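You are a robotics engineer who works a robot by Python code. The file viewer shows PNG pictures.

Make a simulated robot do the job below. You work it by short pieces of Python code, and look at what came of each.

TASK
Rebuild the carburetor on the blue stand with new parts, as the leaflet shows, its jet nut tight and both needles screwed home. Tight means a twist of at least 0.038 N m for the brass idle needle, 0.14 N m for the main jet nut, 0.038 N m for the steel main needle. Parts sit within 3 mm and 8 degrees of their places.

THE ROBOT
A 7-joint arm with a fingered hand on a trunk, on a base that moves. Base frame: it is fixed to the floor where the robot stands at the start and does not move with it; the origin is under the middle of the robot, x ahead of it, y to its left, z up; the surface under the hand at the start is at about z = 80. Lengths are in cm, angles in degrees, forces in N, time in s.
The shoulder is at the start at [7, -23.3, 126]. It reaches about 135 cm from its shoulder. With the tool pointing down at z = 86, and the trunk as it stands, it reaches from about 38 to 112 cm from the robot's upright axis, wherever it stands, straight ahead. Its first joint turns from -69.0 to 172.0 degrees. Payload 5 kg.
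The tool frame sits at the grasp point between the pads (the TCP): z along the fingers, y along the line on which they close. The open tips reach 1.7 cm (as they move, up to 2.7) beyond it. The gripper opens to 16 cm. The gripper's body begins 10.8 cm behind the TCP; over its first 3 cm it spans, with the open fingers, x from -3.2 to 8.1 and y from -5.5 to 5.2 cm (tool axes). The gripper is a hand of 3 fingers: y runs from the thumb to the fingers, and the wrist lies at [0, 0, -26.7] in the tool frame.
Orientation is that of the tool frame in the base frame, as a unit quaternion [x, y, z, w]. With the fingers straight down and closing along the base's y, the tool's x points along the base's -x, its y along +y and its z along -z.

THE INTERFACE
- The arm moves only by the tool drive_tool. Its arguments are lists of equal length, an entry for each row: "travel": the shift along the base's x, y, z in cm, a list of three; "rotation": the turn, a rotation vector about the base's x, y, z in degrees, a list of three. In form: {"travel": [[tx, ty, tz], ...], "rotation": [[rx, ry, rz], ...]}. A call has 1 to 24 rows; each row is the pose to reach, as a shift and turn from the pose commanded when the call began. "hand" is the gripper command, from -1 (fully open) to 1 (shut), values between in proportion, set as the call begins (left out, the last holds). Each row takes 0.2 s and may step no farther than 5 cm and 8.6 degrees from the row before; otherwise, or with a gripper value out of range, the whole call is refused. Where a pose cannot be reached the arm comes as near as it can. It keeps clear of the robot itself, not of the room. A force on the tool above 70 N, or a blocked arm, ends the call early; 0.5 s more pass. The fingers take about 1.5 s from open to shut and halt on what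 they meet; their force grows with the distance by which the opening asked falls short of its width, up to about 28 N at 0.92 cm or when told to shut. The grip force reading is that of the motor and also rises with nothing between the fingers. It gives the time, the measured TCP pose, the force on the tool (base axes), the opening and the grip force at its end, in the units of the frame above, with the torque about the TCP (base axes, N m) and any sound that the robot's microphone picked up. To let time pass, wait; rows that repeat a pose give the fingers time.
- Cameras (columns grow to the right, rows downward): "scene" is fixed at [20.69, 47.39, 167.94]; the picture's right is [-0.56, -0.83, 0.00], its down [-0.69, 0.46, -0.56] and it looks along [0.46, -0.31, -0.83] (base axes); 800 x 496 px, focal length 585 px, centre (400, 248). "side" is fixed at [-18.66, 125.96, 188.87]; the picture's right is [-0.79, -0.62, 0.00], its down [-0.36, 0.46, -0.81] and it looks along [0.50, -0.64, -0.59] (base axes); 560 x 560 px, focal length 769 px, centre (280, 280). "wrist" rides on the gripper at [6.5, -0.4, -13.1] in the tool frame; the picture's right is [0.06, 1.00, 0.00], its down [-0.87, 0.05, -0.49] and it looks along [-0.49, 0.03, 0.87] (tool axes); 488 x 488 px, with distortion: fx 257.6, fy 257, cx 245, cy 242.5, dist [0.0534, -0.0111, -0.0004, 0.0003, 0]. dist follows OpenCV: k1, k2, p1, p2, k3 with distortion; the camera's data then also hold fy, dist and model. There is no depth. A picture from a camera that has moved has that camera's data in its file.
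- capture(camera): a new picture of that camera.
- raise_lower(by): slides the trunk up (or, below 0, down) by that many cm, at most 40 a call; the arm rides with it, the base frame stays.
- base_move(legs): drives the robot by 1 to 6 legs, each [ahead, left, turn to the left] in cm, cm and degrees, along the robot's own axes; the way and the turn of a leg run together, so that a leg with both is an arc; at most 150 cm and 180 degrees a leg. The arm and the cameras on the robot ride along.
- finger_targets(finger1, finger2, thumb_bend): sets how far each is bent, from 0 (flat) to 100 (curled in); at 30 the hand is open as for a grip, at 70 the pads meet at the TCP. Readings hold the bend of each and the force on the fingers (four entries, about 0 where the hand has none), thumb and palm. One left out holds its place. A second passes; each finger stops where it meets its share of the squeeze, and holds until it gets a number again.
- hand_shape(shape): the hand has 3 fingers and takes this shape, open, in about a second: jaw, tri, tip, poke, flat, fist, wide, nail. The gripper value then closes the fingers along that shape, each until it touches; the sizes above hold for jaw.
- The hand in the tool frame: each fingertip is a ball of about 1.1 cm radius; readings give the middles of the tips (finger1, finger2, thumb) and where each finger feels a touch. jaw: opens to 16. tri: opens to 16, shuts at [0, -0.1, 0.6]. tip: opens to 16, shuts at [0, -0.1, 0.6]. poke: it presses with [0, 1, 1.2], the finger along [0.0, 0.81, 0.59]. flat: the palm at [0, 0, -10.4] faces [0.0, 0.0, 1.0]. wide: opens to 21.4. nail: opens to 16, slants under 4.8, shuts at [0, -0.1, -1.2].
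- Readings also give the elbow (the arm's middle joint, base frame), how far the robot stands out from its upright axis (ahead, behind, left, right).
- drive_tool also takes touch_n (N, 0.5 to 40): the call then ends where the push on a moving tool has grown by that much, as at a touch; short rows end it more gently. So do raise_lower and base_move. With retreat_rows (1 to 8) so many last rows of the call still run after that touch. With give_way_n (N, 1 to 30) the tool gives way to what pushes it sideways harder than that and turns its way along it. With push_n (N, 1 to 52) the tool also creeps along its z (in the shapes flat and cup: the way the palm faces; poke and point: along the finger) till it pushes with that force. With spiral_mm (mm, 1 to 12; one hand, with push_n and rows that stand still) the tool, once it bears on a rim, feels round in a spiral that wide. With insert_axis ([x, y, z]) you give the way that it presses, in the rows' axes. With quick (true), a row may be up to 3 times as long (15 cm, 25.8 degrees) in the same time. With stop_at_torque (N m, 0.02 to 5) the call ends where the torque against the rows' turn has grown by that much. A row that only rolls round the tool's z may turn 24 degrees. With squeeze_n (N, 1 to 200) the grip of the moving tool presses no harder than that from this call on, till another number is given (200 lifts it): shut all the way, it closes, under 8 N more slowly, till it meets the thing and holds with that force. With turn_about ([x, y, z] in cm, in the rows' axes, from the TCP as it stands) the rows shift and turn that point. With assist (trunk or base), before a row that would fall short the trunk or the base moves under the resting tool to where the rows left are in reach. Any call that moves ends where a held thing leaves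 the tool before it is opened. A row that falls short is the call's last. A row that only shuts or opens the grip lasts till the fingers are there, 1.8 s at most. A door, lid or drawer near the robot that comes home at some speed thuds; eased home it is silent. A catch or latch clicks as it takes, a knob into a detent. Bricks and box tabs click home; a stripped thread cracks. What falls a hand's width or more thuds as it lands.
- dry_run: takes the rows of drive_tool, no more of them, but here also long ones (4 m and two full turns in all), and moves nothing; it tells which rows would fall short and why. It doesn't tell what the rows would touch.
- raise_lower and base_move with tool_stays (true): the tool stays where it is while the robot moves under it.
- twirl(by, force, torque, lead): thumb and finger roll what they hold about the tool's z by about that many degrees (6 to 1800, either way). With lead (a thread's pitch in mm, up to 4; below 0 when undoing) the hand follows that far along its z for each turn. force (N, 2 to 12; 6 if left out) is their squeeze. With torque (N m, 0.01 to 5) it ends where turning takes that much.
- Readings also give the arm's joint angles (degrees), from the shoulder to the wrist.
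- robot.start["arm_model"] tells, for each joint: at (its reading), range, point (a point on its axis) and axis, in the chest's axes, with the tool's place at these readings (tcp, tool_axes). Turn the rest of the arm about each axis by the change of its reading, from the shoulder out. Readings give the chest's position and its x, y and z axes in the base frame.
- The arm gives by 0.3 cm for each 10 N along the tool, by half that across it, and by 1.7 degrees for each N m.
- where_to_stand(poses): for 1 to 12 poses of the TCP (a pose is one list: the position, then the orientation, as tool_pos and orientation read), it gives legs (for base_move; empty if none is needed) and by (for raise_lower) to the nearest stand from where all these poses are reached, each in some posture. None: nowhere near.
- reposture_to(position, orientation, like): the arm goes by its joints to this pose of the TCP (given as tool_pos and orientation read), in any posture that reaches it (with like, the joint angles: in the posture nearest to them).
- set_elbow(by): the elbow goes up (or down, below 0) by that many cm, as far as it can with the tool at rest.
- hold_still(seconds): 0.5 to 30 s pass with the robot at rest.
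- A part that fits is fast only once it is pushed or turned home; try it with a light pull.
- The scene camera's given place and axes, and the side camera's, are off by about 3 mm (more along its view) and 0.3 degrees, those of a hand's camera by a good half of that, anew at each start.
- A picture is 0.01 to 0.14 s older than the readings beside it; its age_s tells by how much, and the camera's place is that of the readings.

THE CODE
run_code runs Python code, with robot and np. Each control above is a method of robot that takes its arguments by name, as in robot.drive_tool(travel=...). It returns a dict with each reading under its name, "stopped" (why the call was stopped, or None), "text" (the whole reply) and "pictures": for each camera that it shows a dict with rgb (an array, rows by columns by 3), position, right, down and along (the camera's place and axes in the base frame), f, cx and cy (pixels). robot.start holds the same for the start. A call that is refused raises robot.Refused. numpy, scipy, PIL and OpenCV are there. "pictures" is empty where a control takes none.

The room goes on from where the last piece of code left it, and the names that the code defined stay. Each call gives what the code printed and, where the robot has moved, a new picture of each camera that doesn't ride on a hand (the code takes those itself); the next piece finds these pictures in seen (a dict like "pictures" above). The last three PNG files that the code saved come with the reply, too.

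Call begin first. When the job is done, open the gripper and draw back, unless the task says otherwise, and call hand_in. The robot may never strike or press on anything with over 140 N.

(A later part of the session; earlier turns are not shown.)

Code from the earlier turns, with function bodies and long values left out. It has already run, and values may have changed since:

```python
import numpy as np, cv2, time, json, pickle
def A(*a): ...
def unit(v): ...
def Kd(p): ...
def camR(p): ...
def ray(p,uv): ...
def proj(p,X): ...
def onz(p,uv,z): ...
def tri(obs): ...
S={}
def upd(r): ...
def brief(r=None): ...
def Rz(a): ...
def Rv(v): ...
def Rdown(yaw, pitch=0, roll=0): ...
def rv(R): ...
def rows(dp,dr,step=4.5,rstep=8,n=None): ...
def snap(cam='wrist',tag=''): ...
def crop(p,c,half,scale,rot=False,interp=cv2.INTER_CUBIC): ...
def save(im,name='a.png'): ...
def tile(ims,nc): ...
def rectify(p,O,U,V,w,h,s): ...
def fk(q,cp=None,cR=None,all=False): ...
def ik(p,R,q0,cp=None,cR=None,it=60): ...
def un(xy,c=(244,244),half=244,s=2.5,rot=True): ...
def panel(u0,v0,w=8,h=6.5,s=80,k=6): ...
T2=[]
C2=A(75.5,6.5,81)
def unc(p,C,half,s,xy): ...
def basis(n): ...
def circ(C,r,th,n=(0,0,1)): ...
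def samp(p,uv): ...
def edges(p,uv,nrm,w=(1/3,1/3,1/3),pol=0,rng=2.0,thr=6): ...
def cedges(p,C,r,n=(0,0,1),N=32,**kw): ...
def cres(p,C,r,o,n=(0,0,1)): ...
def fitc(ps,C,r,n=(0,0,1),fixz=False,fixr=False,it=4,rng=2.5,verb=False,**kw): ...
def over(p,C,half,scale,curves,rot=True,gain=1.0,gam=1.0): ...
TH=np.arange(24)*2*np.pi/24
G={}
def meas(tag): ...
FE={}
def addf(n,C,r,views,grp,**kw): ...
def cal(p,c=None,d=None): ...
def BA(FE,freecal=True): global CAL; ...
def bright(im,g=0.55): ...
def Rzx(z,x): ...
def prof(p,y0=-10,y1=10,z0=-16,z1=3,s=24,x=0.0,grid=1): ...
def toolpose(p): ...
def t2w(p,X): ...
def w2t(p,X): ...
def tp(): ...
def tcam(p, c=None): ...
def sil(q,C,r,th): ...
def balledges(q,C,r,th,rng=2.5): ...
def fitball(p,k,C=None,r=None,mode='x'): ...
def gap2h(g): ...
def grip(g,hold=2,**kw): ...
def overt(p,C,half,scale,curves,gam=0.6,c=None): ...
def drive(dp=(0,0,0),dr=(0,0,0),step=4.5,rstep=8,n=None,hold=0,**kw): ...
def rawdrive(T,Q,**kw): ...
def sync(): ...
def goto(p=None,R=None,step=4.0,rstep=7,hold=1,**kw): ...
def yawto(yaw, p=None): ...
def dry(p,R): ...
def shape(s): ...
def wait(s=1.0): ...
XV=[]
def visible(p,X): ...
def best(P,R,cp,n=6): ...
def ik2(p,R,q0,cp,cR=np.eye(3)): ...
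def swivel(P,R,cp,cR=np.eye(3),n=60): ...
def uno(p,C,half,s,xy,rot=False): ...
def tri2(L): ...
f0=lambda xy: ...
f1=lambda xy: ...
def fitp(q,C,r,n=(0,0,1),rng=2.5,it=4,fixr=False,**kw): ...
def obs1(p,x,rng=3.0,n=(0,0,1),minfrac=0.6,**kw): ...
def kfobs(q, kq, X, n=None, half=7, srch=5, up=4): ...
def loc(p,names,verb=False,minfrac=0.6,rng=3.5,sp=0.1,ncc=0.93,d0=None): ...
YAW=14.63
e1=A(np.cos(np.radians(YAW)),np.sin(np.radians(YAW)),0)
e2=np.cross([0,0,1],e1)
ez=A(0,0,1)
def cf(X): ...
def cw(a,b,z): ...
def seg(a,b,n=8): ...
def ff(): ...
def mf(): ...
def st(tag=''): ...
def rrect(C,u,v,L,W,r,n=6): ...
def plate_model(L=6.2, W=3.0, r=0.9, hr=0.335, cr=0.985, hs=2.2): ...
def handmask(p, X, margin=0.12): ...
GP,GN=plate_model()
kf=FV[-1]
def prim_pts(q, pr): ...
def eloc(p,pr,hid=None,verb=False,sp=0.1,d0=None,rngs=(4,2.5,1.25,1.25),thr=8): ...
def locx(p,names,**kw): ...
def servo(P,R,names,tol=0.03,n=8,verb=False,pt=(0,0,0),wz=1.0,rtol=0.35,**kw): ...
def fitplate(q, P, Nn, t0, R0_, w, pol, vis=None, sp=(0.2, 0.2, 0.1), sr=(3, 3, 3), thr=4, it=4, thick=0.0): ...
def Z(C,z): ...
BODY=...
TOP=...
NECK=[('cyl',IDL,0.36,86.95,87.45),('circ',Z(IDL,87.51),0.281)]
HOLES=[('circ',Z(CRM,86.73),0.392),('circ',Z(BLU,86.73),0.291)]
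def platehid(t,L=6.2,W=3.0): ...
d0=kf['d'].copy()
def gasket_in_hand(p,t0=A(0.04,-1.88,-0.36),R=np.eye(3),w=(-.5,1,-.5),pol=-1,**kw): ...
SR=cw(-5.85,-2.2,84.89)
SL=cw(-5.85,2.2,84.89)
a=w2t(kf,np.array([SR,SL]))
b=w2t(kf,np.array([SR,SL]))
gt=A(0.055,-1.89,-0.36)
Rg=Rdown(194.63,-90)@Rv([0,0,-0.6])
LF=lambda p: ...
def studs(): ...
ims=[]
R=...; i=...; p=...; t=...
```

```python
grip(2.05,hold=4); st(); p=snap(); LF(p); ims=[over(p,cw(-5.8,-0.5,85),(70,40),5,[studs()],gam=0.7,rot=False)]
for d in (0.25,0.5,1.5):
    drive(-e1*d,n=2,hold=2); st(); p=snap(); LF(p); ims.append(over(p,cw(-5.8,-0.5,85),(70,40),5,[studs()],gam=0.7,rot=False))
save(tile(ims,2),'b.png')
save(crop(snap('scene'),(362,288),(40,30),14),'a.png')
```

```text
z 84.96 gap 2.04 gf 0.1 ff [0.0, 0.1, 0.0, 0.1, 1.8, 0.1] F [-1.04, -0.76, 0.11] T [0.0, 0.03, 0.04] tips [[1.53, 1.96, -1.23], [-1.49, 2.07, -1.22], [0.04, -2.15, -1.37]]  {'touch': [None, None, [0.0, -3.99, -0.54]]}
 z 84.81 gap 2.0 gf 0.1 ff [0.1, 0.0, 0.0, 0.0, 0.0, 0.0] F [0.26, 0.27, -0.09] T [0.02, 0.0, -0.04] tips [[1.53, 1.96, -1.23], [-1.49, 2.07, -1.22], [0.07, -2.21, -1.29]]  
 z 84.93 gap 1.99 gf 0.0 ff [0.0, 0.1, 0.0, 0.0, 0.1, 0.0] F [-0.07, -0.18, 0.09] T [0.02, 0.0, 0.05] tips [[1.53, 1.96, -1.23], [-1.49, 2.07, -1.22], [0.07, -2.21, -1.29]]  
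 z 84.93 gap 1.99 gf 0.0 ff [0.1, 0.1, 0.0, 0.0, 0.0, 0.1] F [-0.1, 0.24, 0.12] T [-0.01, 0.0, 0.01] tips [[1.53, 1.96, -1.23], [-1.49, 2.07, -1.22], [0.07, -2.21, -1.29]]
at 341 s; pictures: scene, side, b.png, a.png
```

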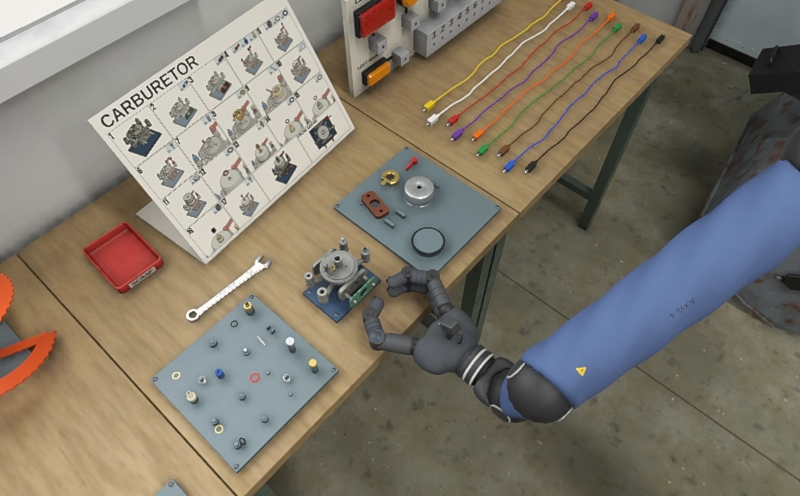

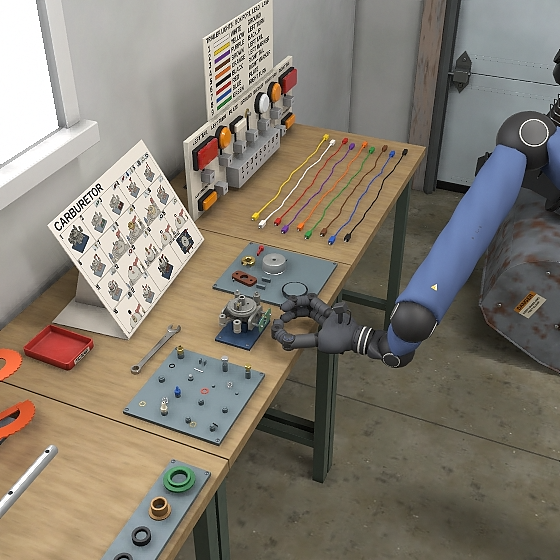

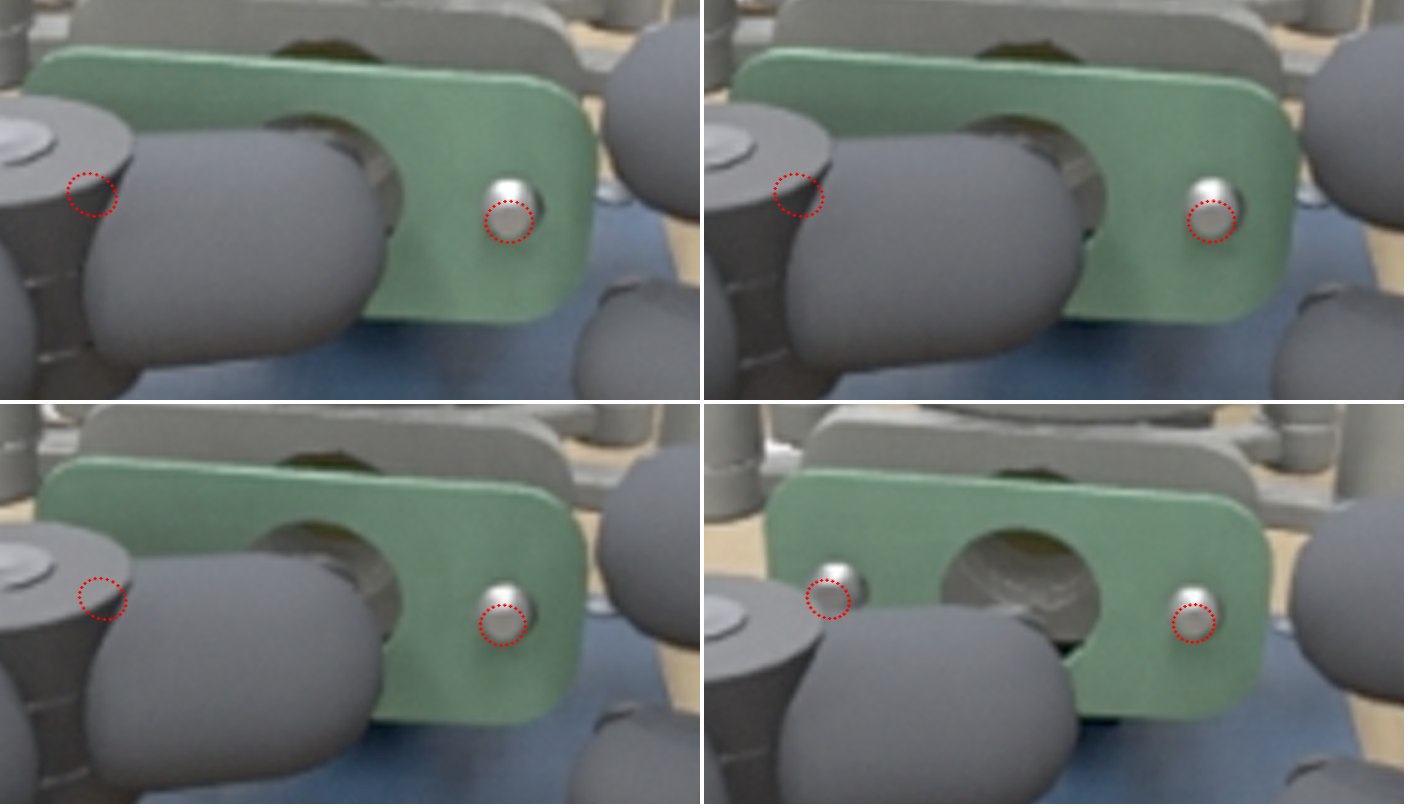

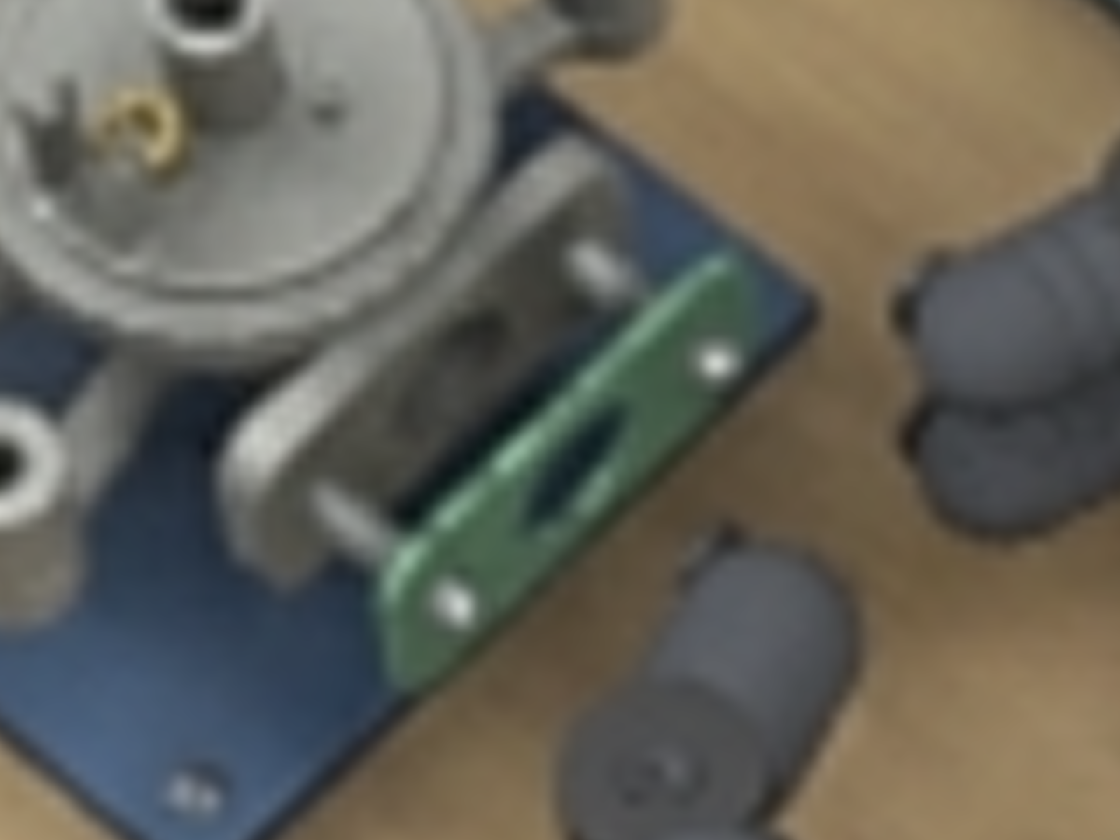

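```python
drive(-e1*2.5+ez*1.0); shape('tip'); grip(3.5,hold=4); st()
Rh=Rdown(194.63,-90); fp=A(0,2.85,1.7)
LF0=lambda p:eloc(p,BODY+TOP+NECK+HOLES,hid=lambda p,X:t2w(p,X)[:,2]<85.6)
goto(cw(-7.0,0,84.87)-Rh@fp,Rh,step=2)
p=servo(cw(-6.2,0,84.87),Rh,LF0,pt=fp,wz=(e1,0.2),tol=0.05,n=4)
ims=[]
for d in [0.8,0.5,0.5,0.4,0.2,0.2,0.15,0.15]:
    drive(e1*d,n=3,hold=2); p=snap(); LF0(p); print(cf(t2w(p,fp)),ff(),mf(),S['r'].get('touch'))
    ims.append(over(p,cw(-4.5,0,85),(70,45),3.3,[],gam=0.7,rot=False))
    if A(mf())@e1<-2.0: break
save(tile(ims,3),'b.png')
save(crop(snap('scene'),(358,286),(40,30),14),'a.png')
```

```text
z 86.08 gap 3.44 gf 0.0 ff [0.0, 0.0, 0.0, 0.0, 0.0, 0.1] F [-0.09, 0.03, 0.21] T [-0.03, -0.03, 0.02] tips [[1.51, 2.78, 0.61], [-1.54, 2.73, 0.69], [0.04, -2.94, 0.52]]  
servo end [0.012 0.06  0.044] [-0.078  0.083  0.451] it 4 n 24
[-5.479 -0.048 84.839] [0.0, 0.0, 0.0, 0.0, 0.1, 0.0] [-0.03, 0.06, -0.19] None
[-4.96   0.011 84.808] [0.0, 0.1, 0.0, 0.0, 0.0, 0.0] [0.16, -0.09, 0.27] None
[-4.436 -0.012 84.841] [0.1, 0.0, 0.1, 0.0, 0.1, 0.1] [0.14, 0.15, -0.04] None
[-3.991  0.006 84.779] [0.0, 0.1, 0.0, 0.0, 0.1, 0.0] [0.11, 0.05, 0.1] None
[-3.823 -0.014 84.868] [0.0, 0.1, 0.1, 0.1, 0.1, 0.0] [0.0, 0.07, 0.11] None
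[-3.725 -0.025 84.827] [0.2, 2.6, 0.0, 0.0, 0.0, 0.0] [-2.15, -1.04, 0.26] [None, [-1.33, 2.69, 1.91], None]
at 356 s; pictures: scene, side, b.png, a.png
```

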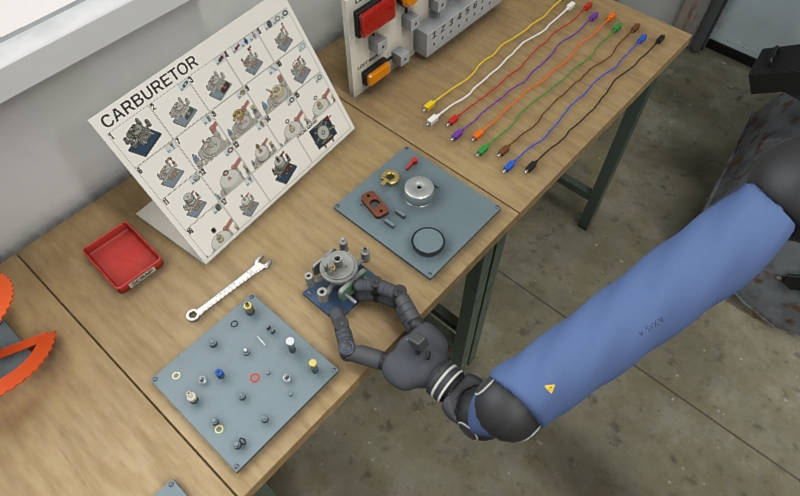

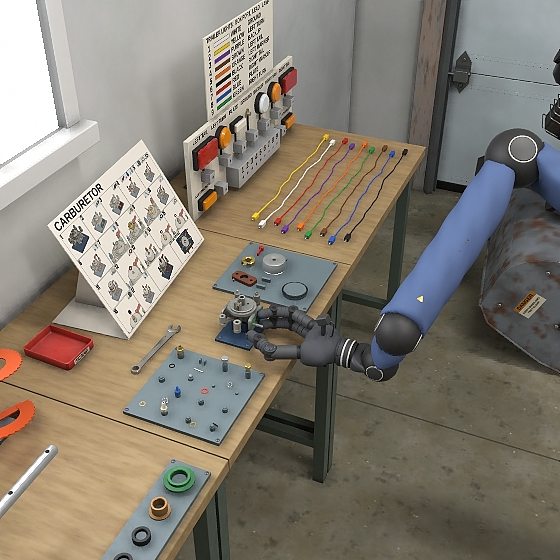

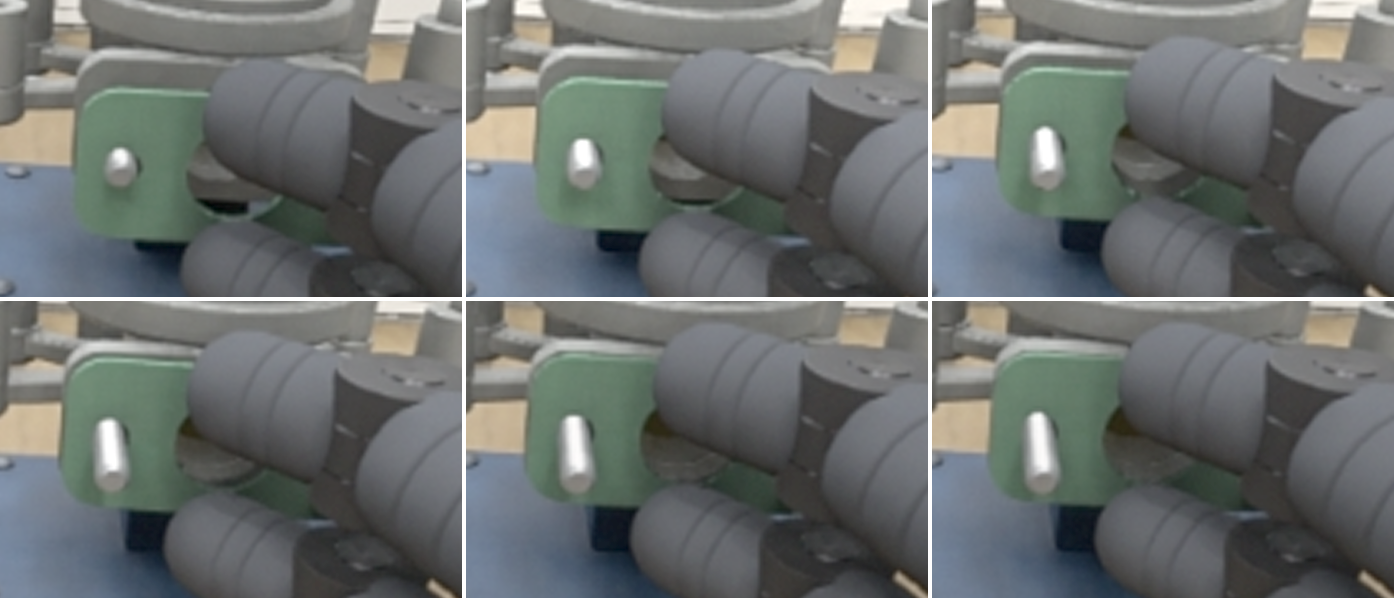

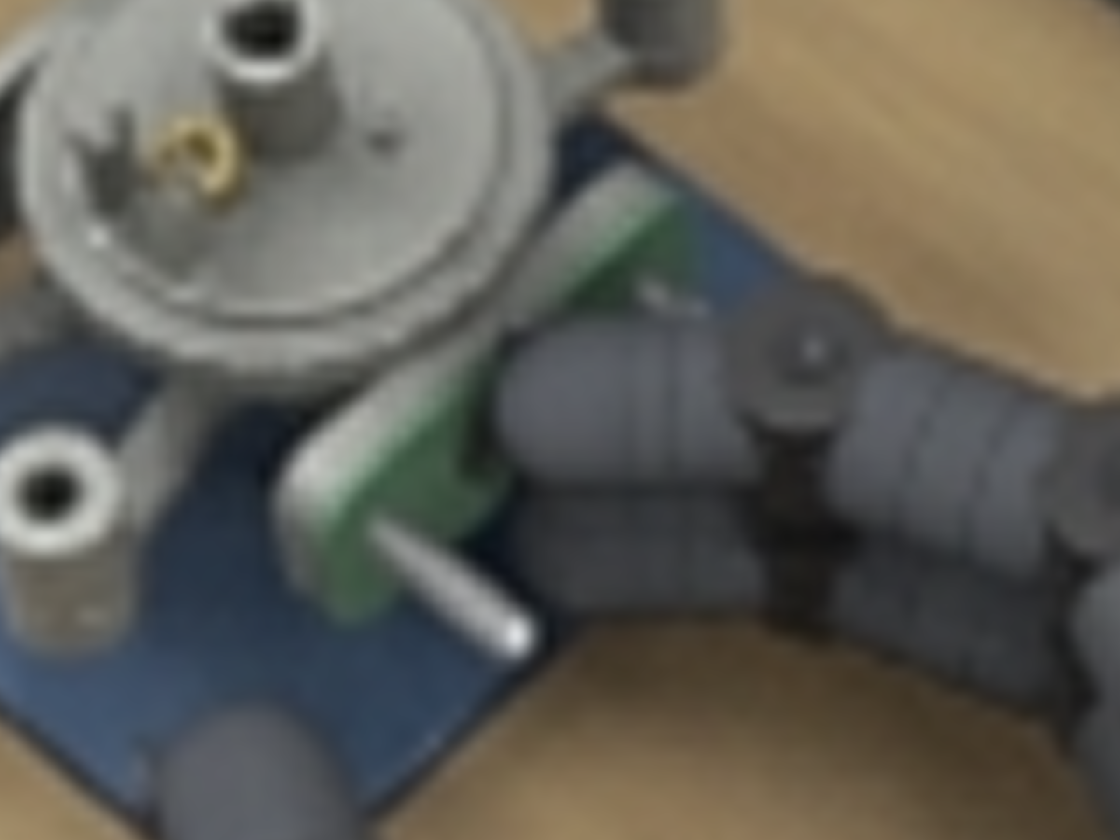

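```python
drive(e1*0.1,hold=3); st(); drive(e1*0.07,hold=3); st()
drive(-e1*0.5,n=2); drive(-e1*3.5,step=2); goto(cw(-8.5,0,85.6),Rh); grip(12,hold=4)
p=snap(); LF0(p); 
Rgw=np.c_[ez,-e2,e1]
t,R,i=fitplate(cal(p),GP,GN,cw(-3.53,0,84.82),Rgw,(-.5,1,-.5),-1,thick=0.14); print(cf(t),rv(R@Rgw.T),i['n'],i['sd'])
save(over(p,cw(-4,0,85),(70,45),9,[i['X']],gam=0.7,rot=False),'b.png')
save(crop(snap('scene'),(350,280),(40,30),14),'a.png')
```

```text
z 84.9 gap 3.47 gf 0.1 ff [1.5, 3.8, 0.0, 0.0, 0.0, 0.0] F [-4.61, -1.65, 0.85] T [-0.04, 0.04, -0.14] tips [[1.51, 2.78, 0.61], [-1.56, 2.84, 0.6], [0.04, -2.94, 0.52]]  {'touch': [[1.18, 2.67, 1.95], [-1.35, 2.73, 1.9], None]}
 z 84.95 gap 3.51 gf 0.0 ff [3.2, 4.7, 0.0, 0.1, 0.0, 0.0] F [-7.03, -3.2, -0.89] T [0.0, 0.01, -0.24] tips [[1.51, 2.78, 0.61], [-1.56, 2.84, 0.6], [0.04, -2.94, 0.52]]  {'touch': [[1.17, 2.68, 1.82], [-1.28, 2.69, 1.83], None]}
[-3.533 -0.026 84.793] [-0.369  2.165  0.506] 124 [0.032 0.009 0.012 0.314 0.518 0.701 0.003]
at 363 s; pictures: scene, side, b.png, a.png
```

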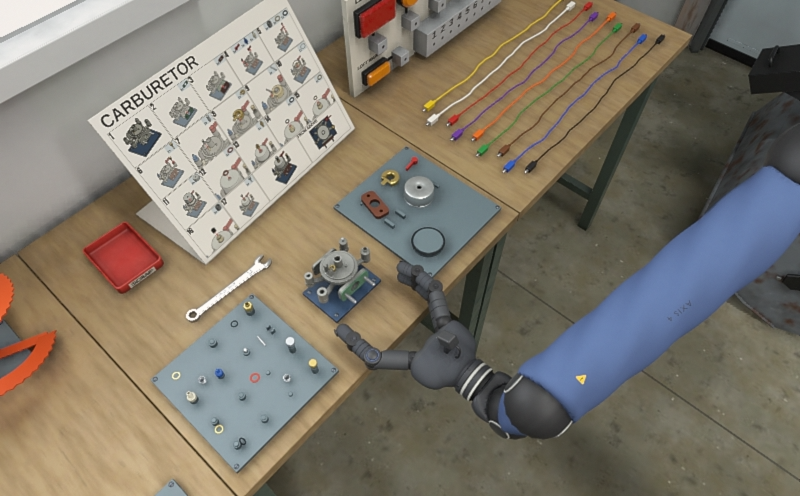

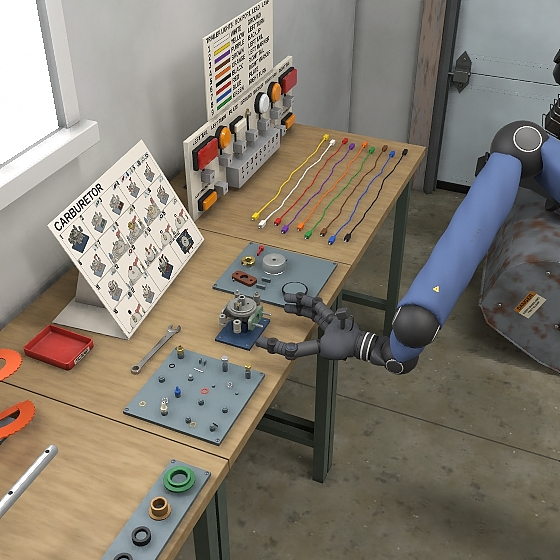

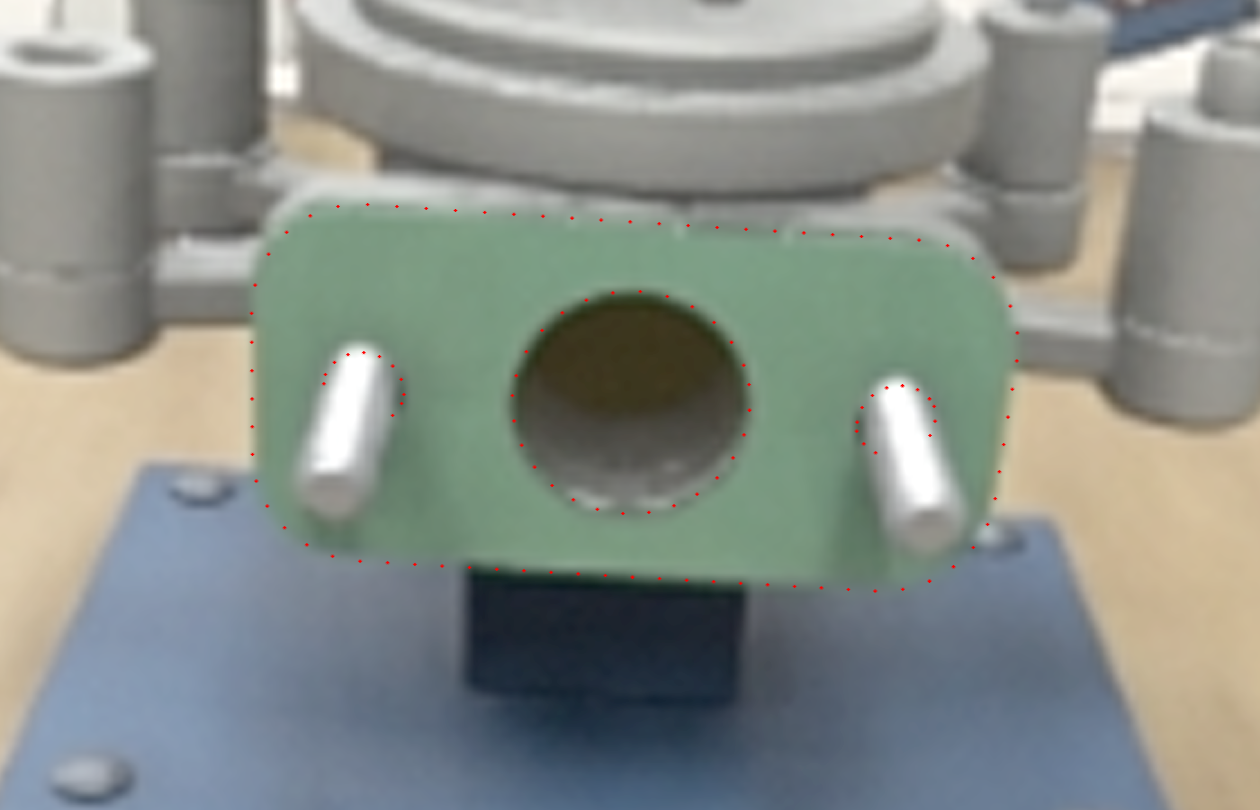

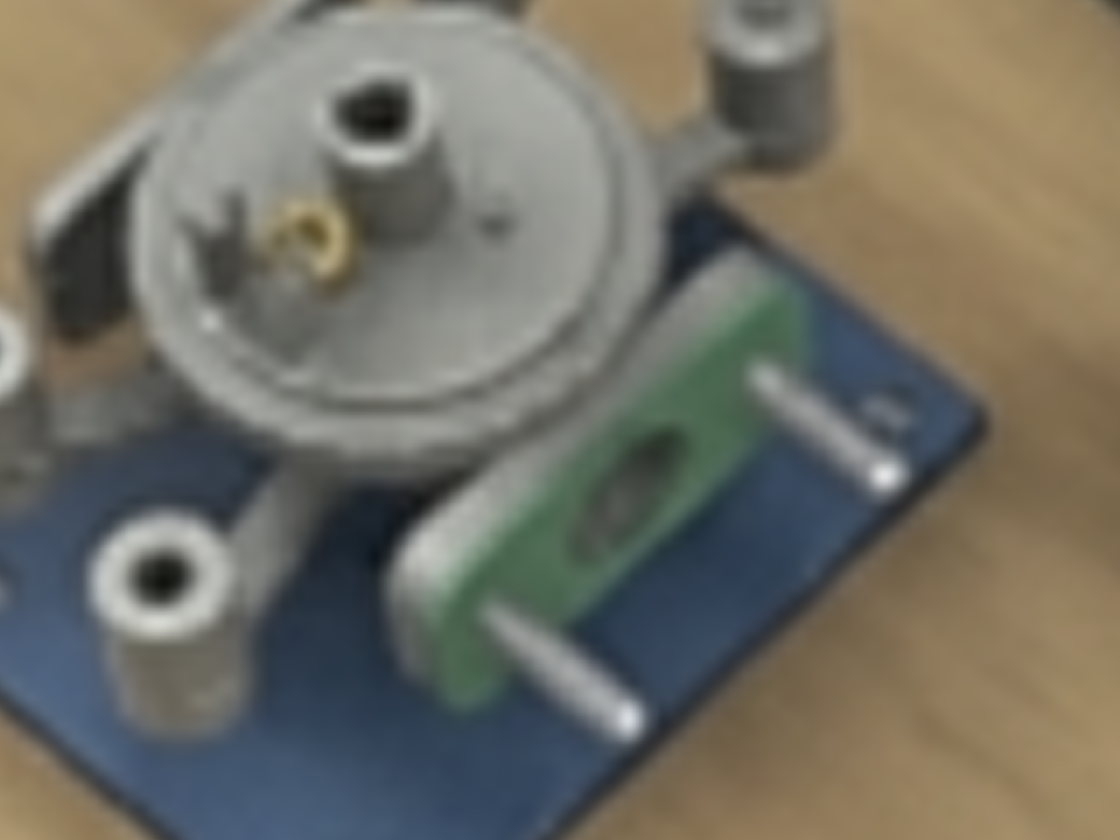

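```python
def topmap(p,C,w,h,z,s=60,marks=(),gam=0.75,grid=1):
    # map in the carb frame: up = +a, left = +b
    c=cf(A(C[0],C[1],0)); a1=np.ceil(c[0]+h/2); b1=np.ceil(c[1]+w/2); O=cw(a1,b1,z)
    im=bright(rectify(cal(p),O,-e2,-e1,w,h,s),gam).astype(np.uint8).copy()
    for i in np.arange(0,w,grid):
        cv2.putText(im,'%g'%(b1-i),(int(i*s)-8,12),0,0.4,(0,0,200),1)
        for j in np.arange(0,h,grid): cv2.circle(im,(int(i*s),int(j*s)),1,(255,0,0),-1)
    for j in np.arange(0,h,grid): cv2.putText(im,'%g'%(a1-j),(2,int(j*s)+4),0,0.4,(0,0,200),1)
    for k,m in enumerate(marks):
        for X in np.atleast_2d(m): cv2.circle(im,(int((O-X)@e2*s),int((O-X)@e1*s)),2,[(0,255,0),(255,0,255),(0,255,255),(255,255,0)][k%4],-1)
    return im
save(topmap(T2[0],(78,8),20,17,81.45,65),'a.png')
u=lambda i,xy:(T2[i],unc(T2[i],C2,*{0:(150,4.5),1:(160,4.2),4:(170,4.)}[i],xy))
for n,L in [('barL near left',[(0,(318,654)),(1,(259,636)),(4,(699,371))]),('barL far right',[(0,(353,551)),(1,(325,526)),(4,(787,393))]),('barR near left',[(0,(465,661)),(1,(428,645)),(4,(692,484))]),('barR far right',[(0,(498,557)),(1,(479,532)),(4,(787,507))]),('peg',[(0,(364,268)),(1,(388,288)),(4,(1051,401))]),('hub',[(0,(1074,313)),(1,(1049,324)),(4,(1152,1188))]),('lever tip',[(0,(932,326)),(1,(918,331)),(4,(1101,982))]),('tab',[(0,(636,275)),(1,(640,288)),(4,(1094,635))])]:
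    X,e=tri2([u(*l) for l in L]); print(n,cf(X),e); G[n]=X
print(cf(FE['sA']['x']),cf(FE['sB']['x']),cf(FE['bowl_i']['x']))
```

```text
barL near left [  1.421 -14.722  81.727] [[-0.22, 0.53], [0.45, -0.05], [0.45, -0.13]]
barL far right [  3.514 -15.339  81.886] [[-0.29, -0.06], [0.54, 0.18], [0.03, -0.2]]
barR near left [  1.406 -17.725  81.698] [[-0.07, 0.3], [0.2, 0.0], [0.3, -0.1]]
barR far right [  3.517 -18.291  81.913] [[0.1, -0.19], [-0.01, 0.16], [-0.07, -0.11]]
peg [  9.647 -15.031  81.53 ] [[-0.01, -0.15], [0.32, 0.37], [0.13, -0.4]]
hub [  9.073 -29.786  81.996] [[0.1, -0.26], [0.09, 0.13], [-0.23, -0.27]]
lever tip [  8.819 -26.99   81.814] [[-0.08, 0.18], [-0.12, -0.17], [0.06, 0.27]]
tab [  9.633 -20.818  81.896] [[-0.02, 0.19], [0.01, -0.02], [0.21, -0.02]]
[  9.67  -17.032  81.808   0.316] [  5.402 -15.971  81.803   0.322] [  2.987 -23.962  83.352   0.447]
at 363 s; pictures: a.png
```

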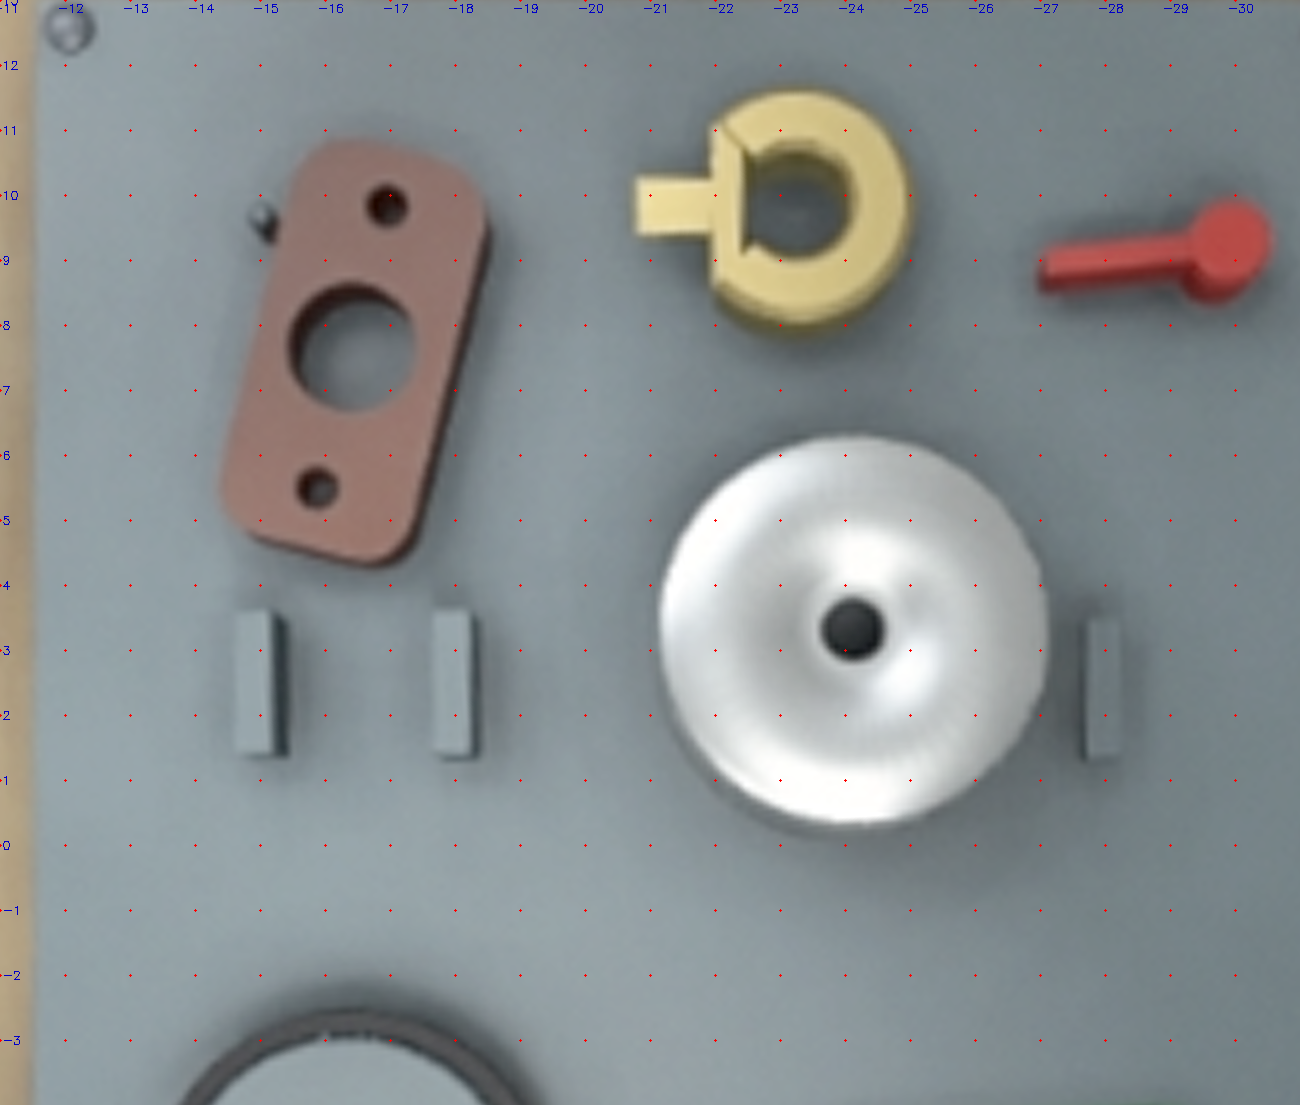

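```python
lib12 = r'''
def handsph(sh,gap,nails=True):
    yf=gap/2+1.045; yt=-(gap/2+1.2); out=[]
    g=np.clip(gap,1,9)
    if sh=='nail':
        u=np.clip((gap-4.8)/3.2,0,1)
        zf=-1.18+1.8*u; zt=-1.32+1.82*u; Df=(1-u)*A(2.38,-0.83)+u*A(1.3,-2.2); Dt=(1-u)*A(-2.47,-0.74)+u*A(-0.7,-2.5)
        Pf=A(5.95+0.3*g,-5.4-0.1*g); Pt=A(-6.35-0.2*g,-5.55-0.1*g)
    else:
        zf=0.62; zt=0.5; Df=A(1.92-0.07*g,-1.75-0.05*g); Dt=A(-1.47+0.1*g,-2.27-0.02*g); Pf=A(4.75+0.29*g,-4.9-0.1*g); Pt=A(-5.3-0.29*g,-4.95-0.14*g)
    for k,(x,y,z,D,P,r) in enumerate([(1.5,yf,zf,Df,Pf,1.03),(-1.5,yf,zf,Df,Pf,1.03),(0,yt,zt,Dt,Pt,1.19)]):
        B=A(x,y,z); J=B+A(0,*D); K=A(x,*P); Rr=A(x,3.7 if k<2 else -4.2,-11.2)
        for t in np.linspace(0,1,7): out.append(np.r_[B+(J-B)*t,r+0.07*(t==1),k])
        for t in np.linspace(0,1,6)[1:]: out.append(np.r_[J+(K-J)*t,r+0.15,k])
        for t in np.linspace(0,1,5)[1:]: out.append(np.r_[K+(Rr-K)*t,r+0.3,k])
        if nails:
            d=unit(B-J); n=A(0,-d[2],d[1]); n*=np.sign(n[2]) if abs(n[2])>0.05 else 1
            c=B+d*(0.95 if k<2 else 1.0)+n*(0.72 if k<2 else 0.85)
            for dx in(-0.45,0,0.45):
                for b in(0.08,0.5): out.append(np.r_[c+A(dx,0,0)-d*b,0.08,k])
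    return np.array(out)
def sdf(o,X):
    if o[0]=='cyl':
        _,C,r,z1=o[:4]; z0=o[4] if len(o)>4 else 70
        d=np.c_[np.linalg.norm(X[:,:2]-A(C)[:2],axis=1)-r,np.maximum(X[:,2]-z1,z0-X[:,2])]
    else:
        _,C,yaw,h=o; d=abs((X-A(C))@Rz(yaw))-A(h)
    return np.linalg.norm(np.maximum(d,0),axis=1)+np.minimum(d.max(1),0)
def cbox(a0,a1,b0,b1,z1,z0=80): return ('box',cw((a0+a1)/2,(b0+b1)/2,(z0+z1)/2),YAW,(abs(a1-a0)/2,abs(b1-b0)/2,(z1-z0)/2))
def clear(P,R,sh,gap,skip=(),top=4,obs=None):
    H=handsph(sh,gap); X=H[:,:3]@R.T+A(P); res=[]
    for n,o in (obs or OB).items():
        if n in skip: continue
        d=sdf(o,X)-H[:,3]; i=d.argmin(); res.append((round(float(d[i]),2),n,int(H[i,4])))
    return sorted(res)[:top]
'''
open('lib12.py','w').write(lib12); exec(lib12)
sC=(FE['sA']['x'][:3]+FE['sB']['x'][:3])/2; su=unit(np.r_[(FE['sA']['x']-FE['sB']['x'])[:2],0]); sy=np.degrees(np.arctan2(su[1],su[0])); print(sC,sy)
ring=fitc([T2[0],T2[2],T2[4],XV[2],XV[3],XV[7]],cw(-5.6,-16.5,82.1),3.05,pol=1,rng=4,verb=True); print(cf(ring))
ped=fitc([T2[0],T2[2],T2[4],XV[2],XV[3],XV[7]],ring[:3]+A(0,0,0.1),2.62,pol=-1,rng=3,verb=True); print(cf(ped))
bo=fitc(T2,FE['bowl_i']['x'][:3],2.7,pol=-1,rng=3,verb=True)
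OB={'barL':cbox(1.4,3.55,-14.7,-15.3,81.85),'barR':cbox(1.4,3.55,-17.7,-18.3,81.85),'bar3':cbox(1.4,3.55,-27.7,-28.3,81.85),'lpeg':('cyl',G['peg'],0.22,81.6),
'bowl':('cyl',FE['bowl_i']['x'],2.8,83.4),'float':('cyl',cw(9.65,-23.2,0),1.75,82.1),'tab':cbox(9.15,10.1,-20.8,-22,81.95),'lever':cbox(8.4,9.75,-27,-30.4,82.05),'ped':('cyl',ring,3.08,82.3)}
for sh in (0,0.2,0.4): print(clear(Z(sC,82.8)+su*sh,Rdown(sy+180),'tip',3.8))
```

```text
[80.168 13.419 81.806] 0.6720305621930481
[67.521 10.124 81.853  3.071] n 172 med 0.102
[ -5.534 -16.495  81.853   3.071]
[67.516 10.135 82.065  2.612] n 185 med 0.112
[ -5.535 -16.483  82.065   2.612]
[77.652  5.058 83.381  2.721] n 159 med 0.112
[(0.22, 'bowl', 1), (0.33, 'tab', 0), (0.68, 'float', 0), (0.77, 'lpeg', 2)]
[(0.17, 'tab', 0), (0.27, 'bowl', 1), (0.57, 'float', 0), (0.62, 'lpeg', 2)]
[(0.03, 'tab', 0), (0.33, 'bowl', 1), (0.47, 'float', 0), (0.48, 'lpeg', 2)]
at 363 s; pictures: none, as the robot has not moved
```

```python
grip(3.8,hold=0); goto(cw(-10,-1,92),Rdown(194.63,-60)); goto(cw(-6,-9,96),Rdown(sy+180))
r=upd(robot.base_move(legs=[[16,0,0]],tool_stays=True)); print(r['robot x, y, heading'],r['stopped'],r['tool_pos']); sync()
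print(dry(Z(sC,83),Rdown(sy+180)))
goto(Z(sC,90),Rdown(sy+180)); print(S['r']['joint angles'])
TR2=['t2s0','t2s1','t2s2','t2s3','bowl_i','sA','sB']
goto(Z(sC,85.5)); p=servo(Z(sC,85)+su*0.1,Rdown(sy+180),TR2,verb=True,tol=0.06,n=4); st()
save(over(p,sC,(130,90),5,[circ(FE[k]['x'][:3],FE[k]['x'][3],TH) for k in TR2],gam=0.7),'b.png')
```

```text
[-12.86, -0.95, -0.3] None [64.86, 17.25, 95.81]
every row is in reach
fingertips at the last pose, as now bent (base frame): [[81.8, 10.7, 82.5], [78.8, 10.6, 82.5], [80.2, 16.7, 82.6]]
[124.4, -11.9, -135.3, 52.6, -68.5, 57.5, -119.4]
 servo [-0.018 -0.183 -0.512] [ 0.026 -0.079 -0.23 ] 4
 servo [0.062 0.012 0.054] [-0.006 -0.105 -0.221] 4
 servo [ 0.046 -0.011 -0.036] [ 0.019 -0.096 -0.199] 4
servo end [ 0.046 -0.011 -0.036] [ 0.019 -0.096 -0.199] it 2 n 4
 z 84.99 gap 3.83 gf 0.0 ff [0.0, 0.1, 0.1, 0.1, 0.0, 0.0] F [-0.2, -0.2, 0.4] T [0.01, 0.0, 0.0] tips [[1.5, 2.99, 0.62], [-1.6, 2.91, 0.56], [-0.03, -3.08, 0.54]]
at 378 s; pictures: scene, side, b.png
```

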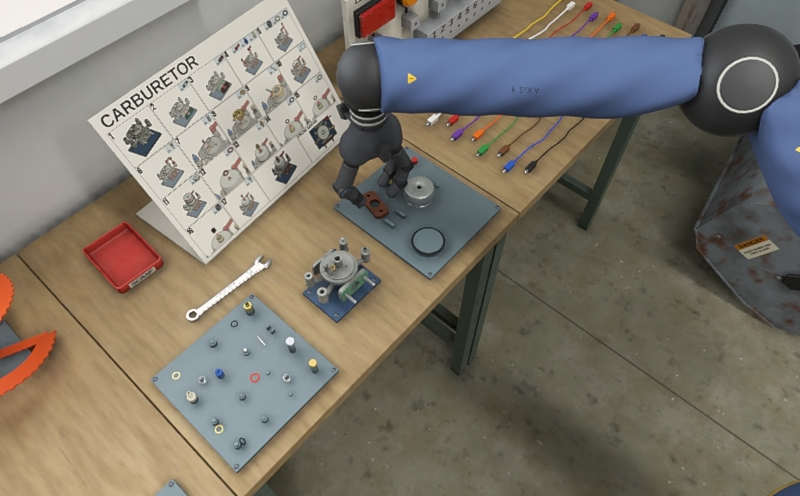

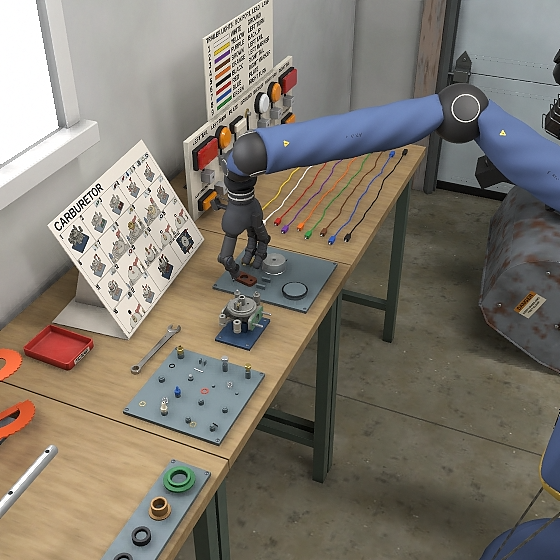

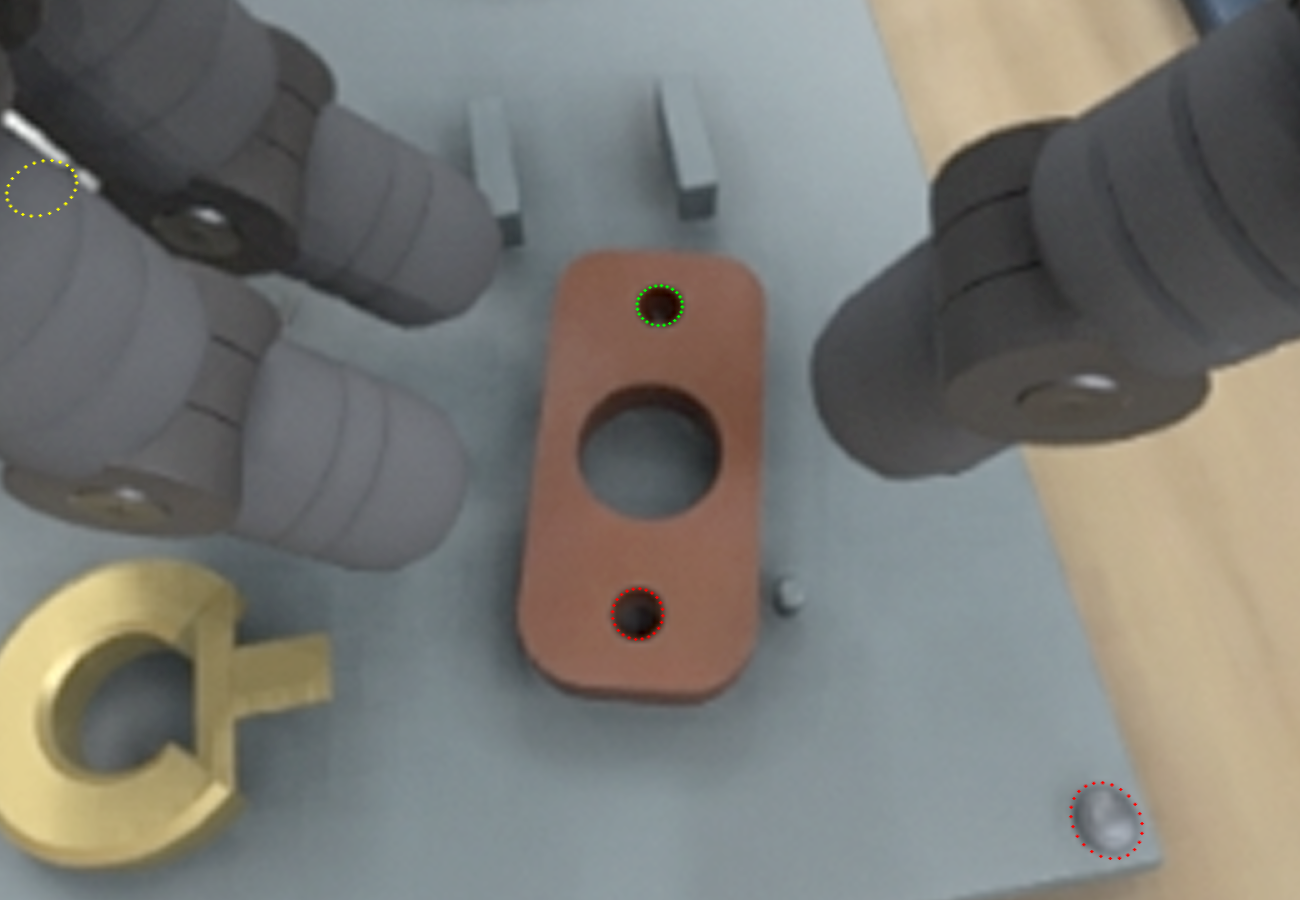

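```python
def touchdown(step=0.08,n=14,thr=0.6,d=None):
    d=-ez if d is None else A(d)
    for i in range(n):
        drive(d*step,hold=1)
        if max(ff())>thr: return True
    return False
drive((0,0,-1.9),step=0.7,hold=1); st()
print(touchdown()); p=snap(); loc(p,TR2); print(toolpose(p)[0]); st()
r=drive(hand=1,squeeze_n=8,hold=4); st('grip'); ps0=snap()
drive((0,0,1.2),n=3,hold=3); st('lift'); wait(2); st('wait'); ps1=snap()
save(tile([overt(x,(0,0,1),(80,75),4.4,[],gam=0.7) for x in(ps0,ps1)],2),'b.png')
```

```text
z 83.22 gap 3.83 gf 0.2 ff [0.1, 0.0, 0.0, 0.0, 0.0, 0.0] F [0.6, -0.2, 0.1] T [-0.02, -0.02, 0.01] tips [[1.5, 2.99, 0.62], [-1.6, 2.91, 0.56], [-0.03, -3.08, 0.54]]  
True
[80.249 13.457 82.743]
 z 82.78 gap 3.81 gf 0.0 ff [1.3, 1.3, 0.1, 0.0, 0.1, 0.0] F [-1.2, -0.8, 3.4] T [-0.07, -0.01, 0.0] tips [[1.5, 2.99, 0.62], [-1.6, 2.91, 0.56], [-0.03, -3.08, 0.54]]  {'touch': [[1.65, 2.78, 1.94], [-1.43, 2.8, 1.82], None]}
grip z 82.67 gap 2.5 gf 5.0 ff [2.1, 2.1, 0.0, 0.0, 5.5, 0.0] F [-0.19, -0.33, 2.76] T [0.04, 0.0, 0.0] tips [[1.46, 2.2, 0.59], [-1.53, 2.33, 0.58], [-0.01, -2.44, 0.57]]  {'touch': [[1.44, 1.4, 1.01], [-1.52, 1.51, 1.02], [0.04, -1.9, 1.16]]}
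lift z 83.7 gap 1.74 gf 7.6 ff [2.0, 1.0, 0.1, 0.0, 0.1, 0.0] F [-0.55, -0.42, 0.38] T [-0.02, 0.0, -0.02] tips [[1.53, 1.69, 0.51], [-1.48, 1.57, 0.44], [-0.01, -1.61, 0.27]] stopped in row 5: the held thing left the tool; the commanded pose is now the measured one {'touch': [[1.64, 0.88, 0.93], [-1.51, 0.81, 0.88], None]}
wait z 83.83 gap 0.99 gf 7.6 ff [4.7, 2.0, 0.0, 0.0, 0.0, 0.0] F [-1.48, -5.28, 2.57] T [-0.09, -0.01, -0.03] tips [[1.47, 1.55, 0.61], [-1.47, 1.24, 0.5], [-0.02, -1.11, 0.21]]  {'touch': [[1.56, 0.78, 1.0], [-1.41, 0.52, 0.9], None]}
at 388 s; pictures: scene, side, b.png
```

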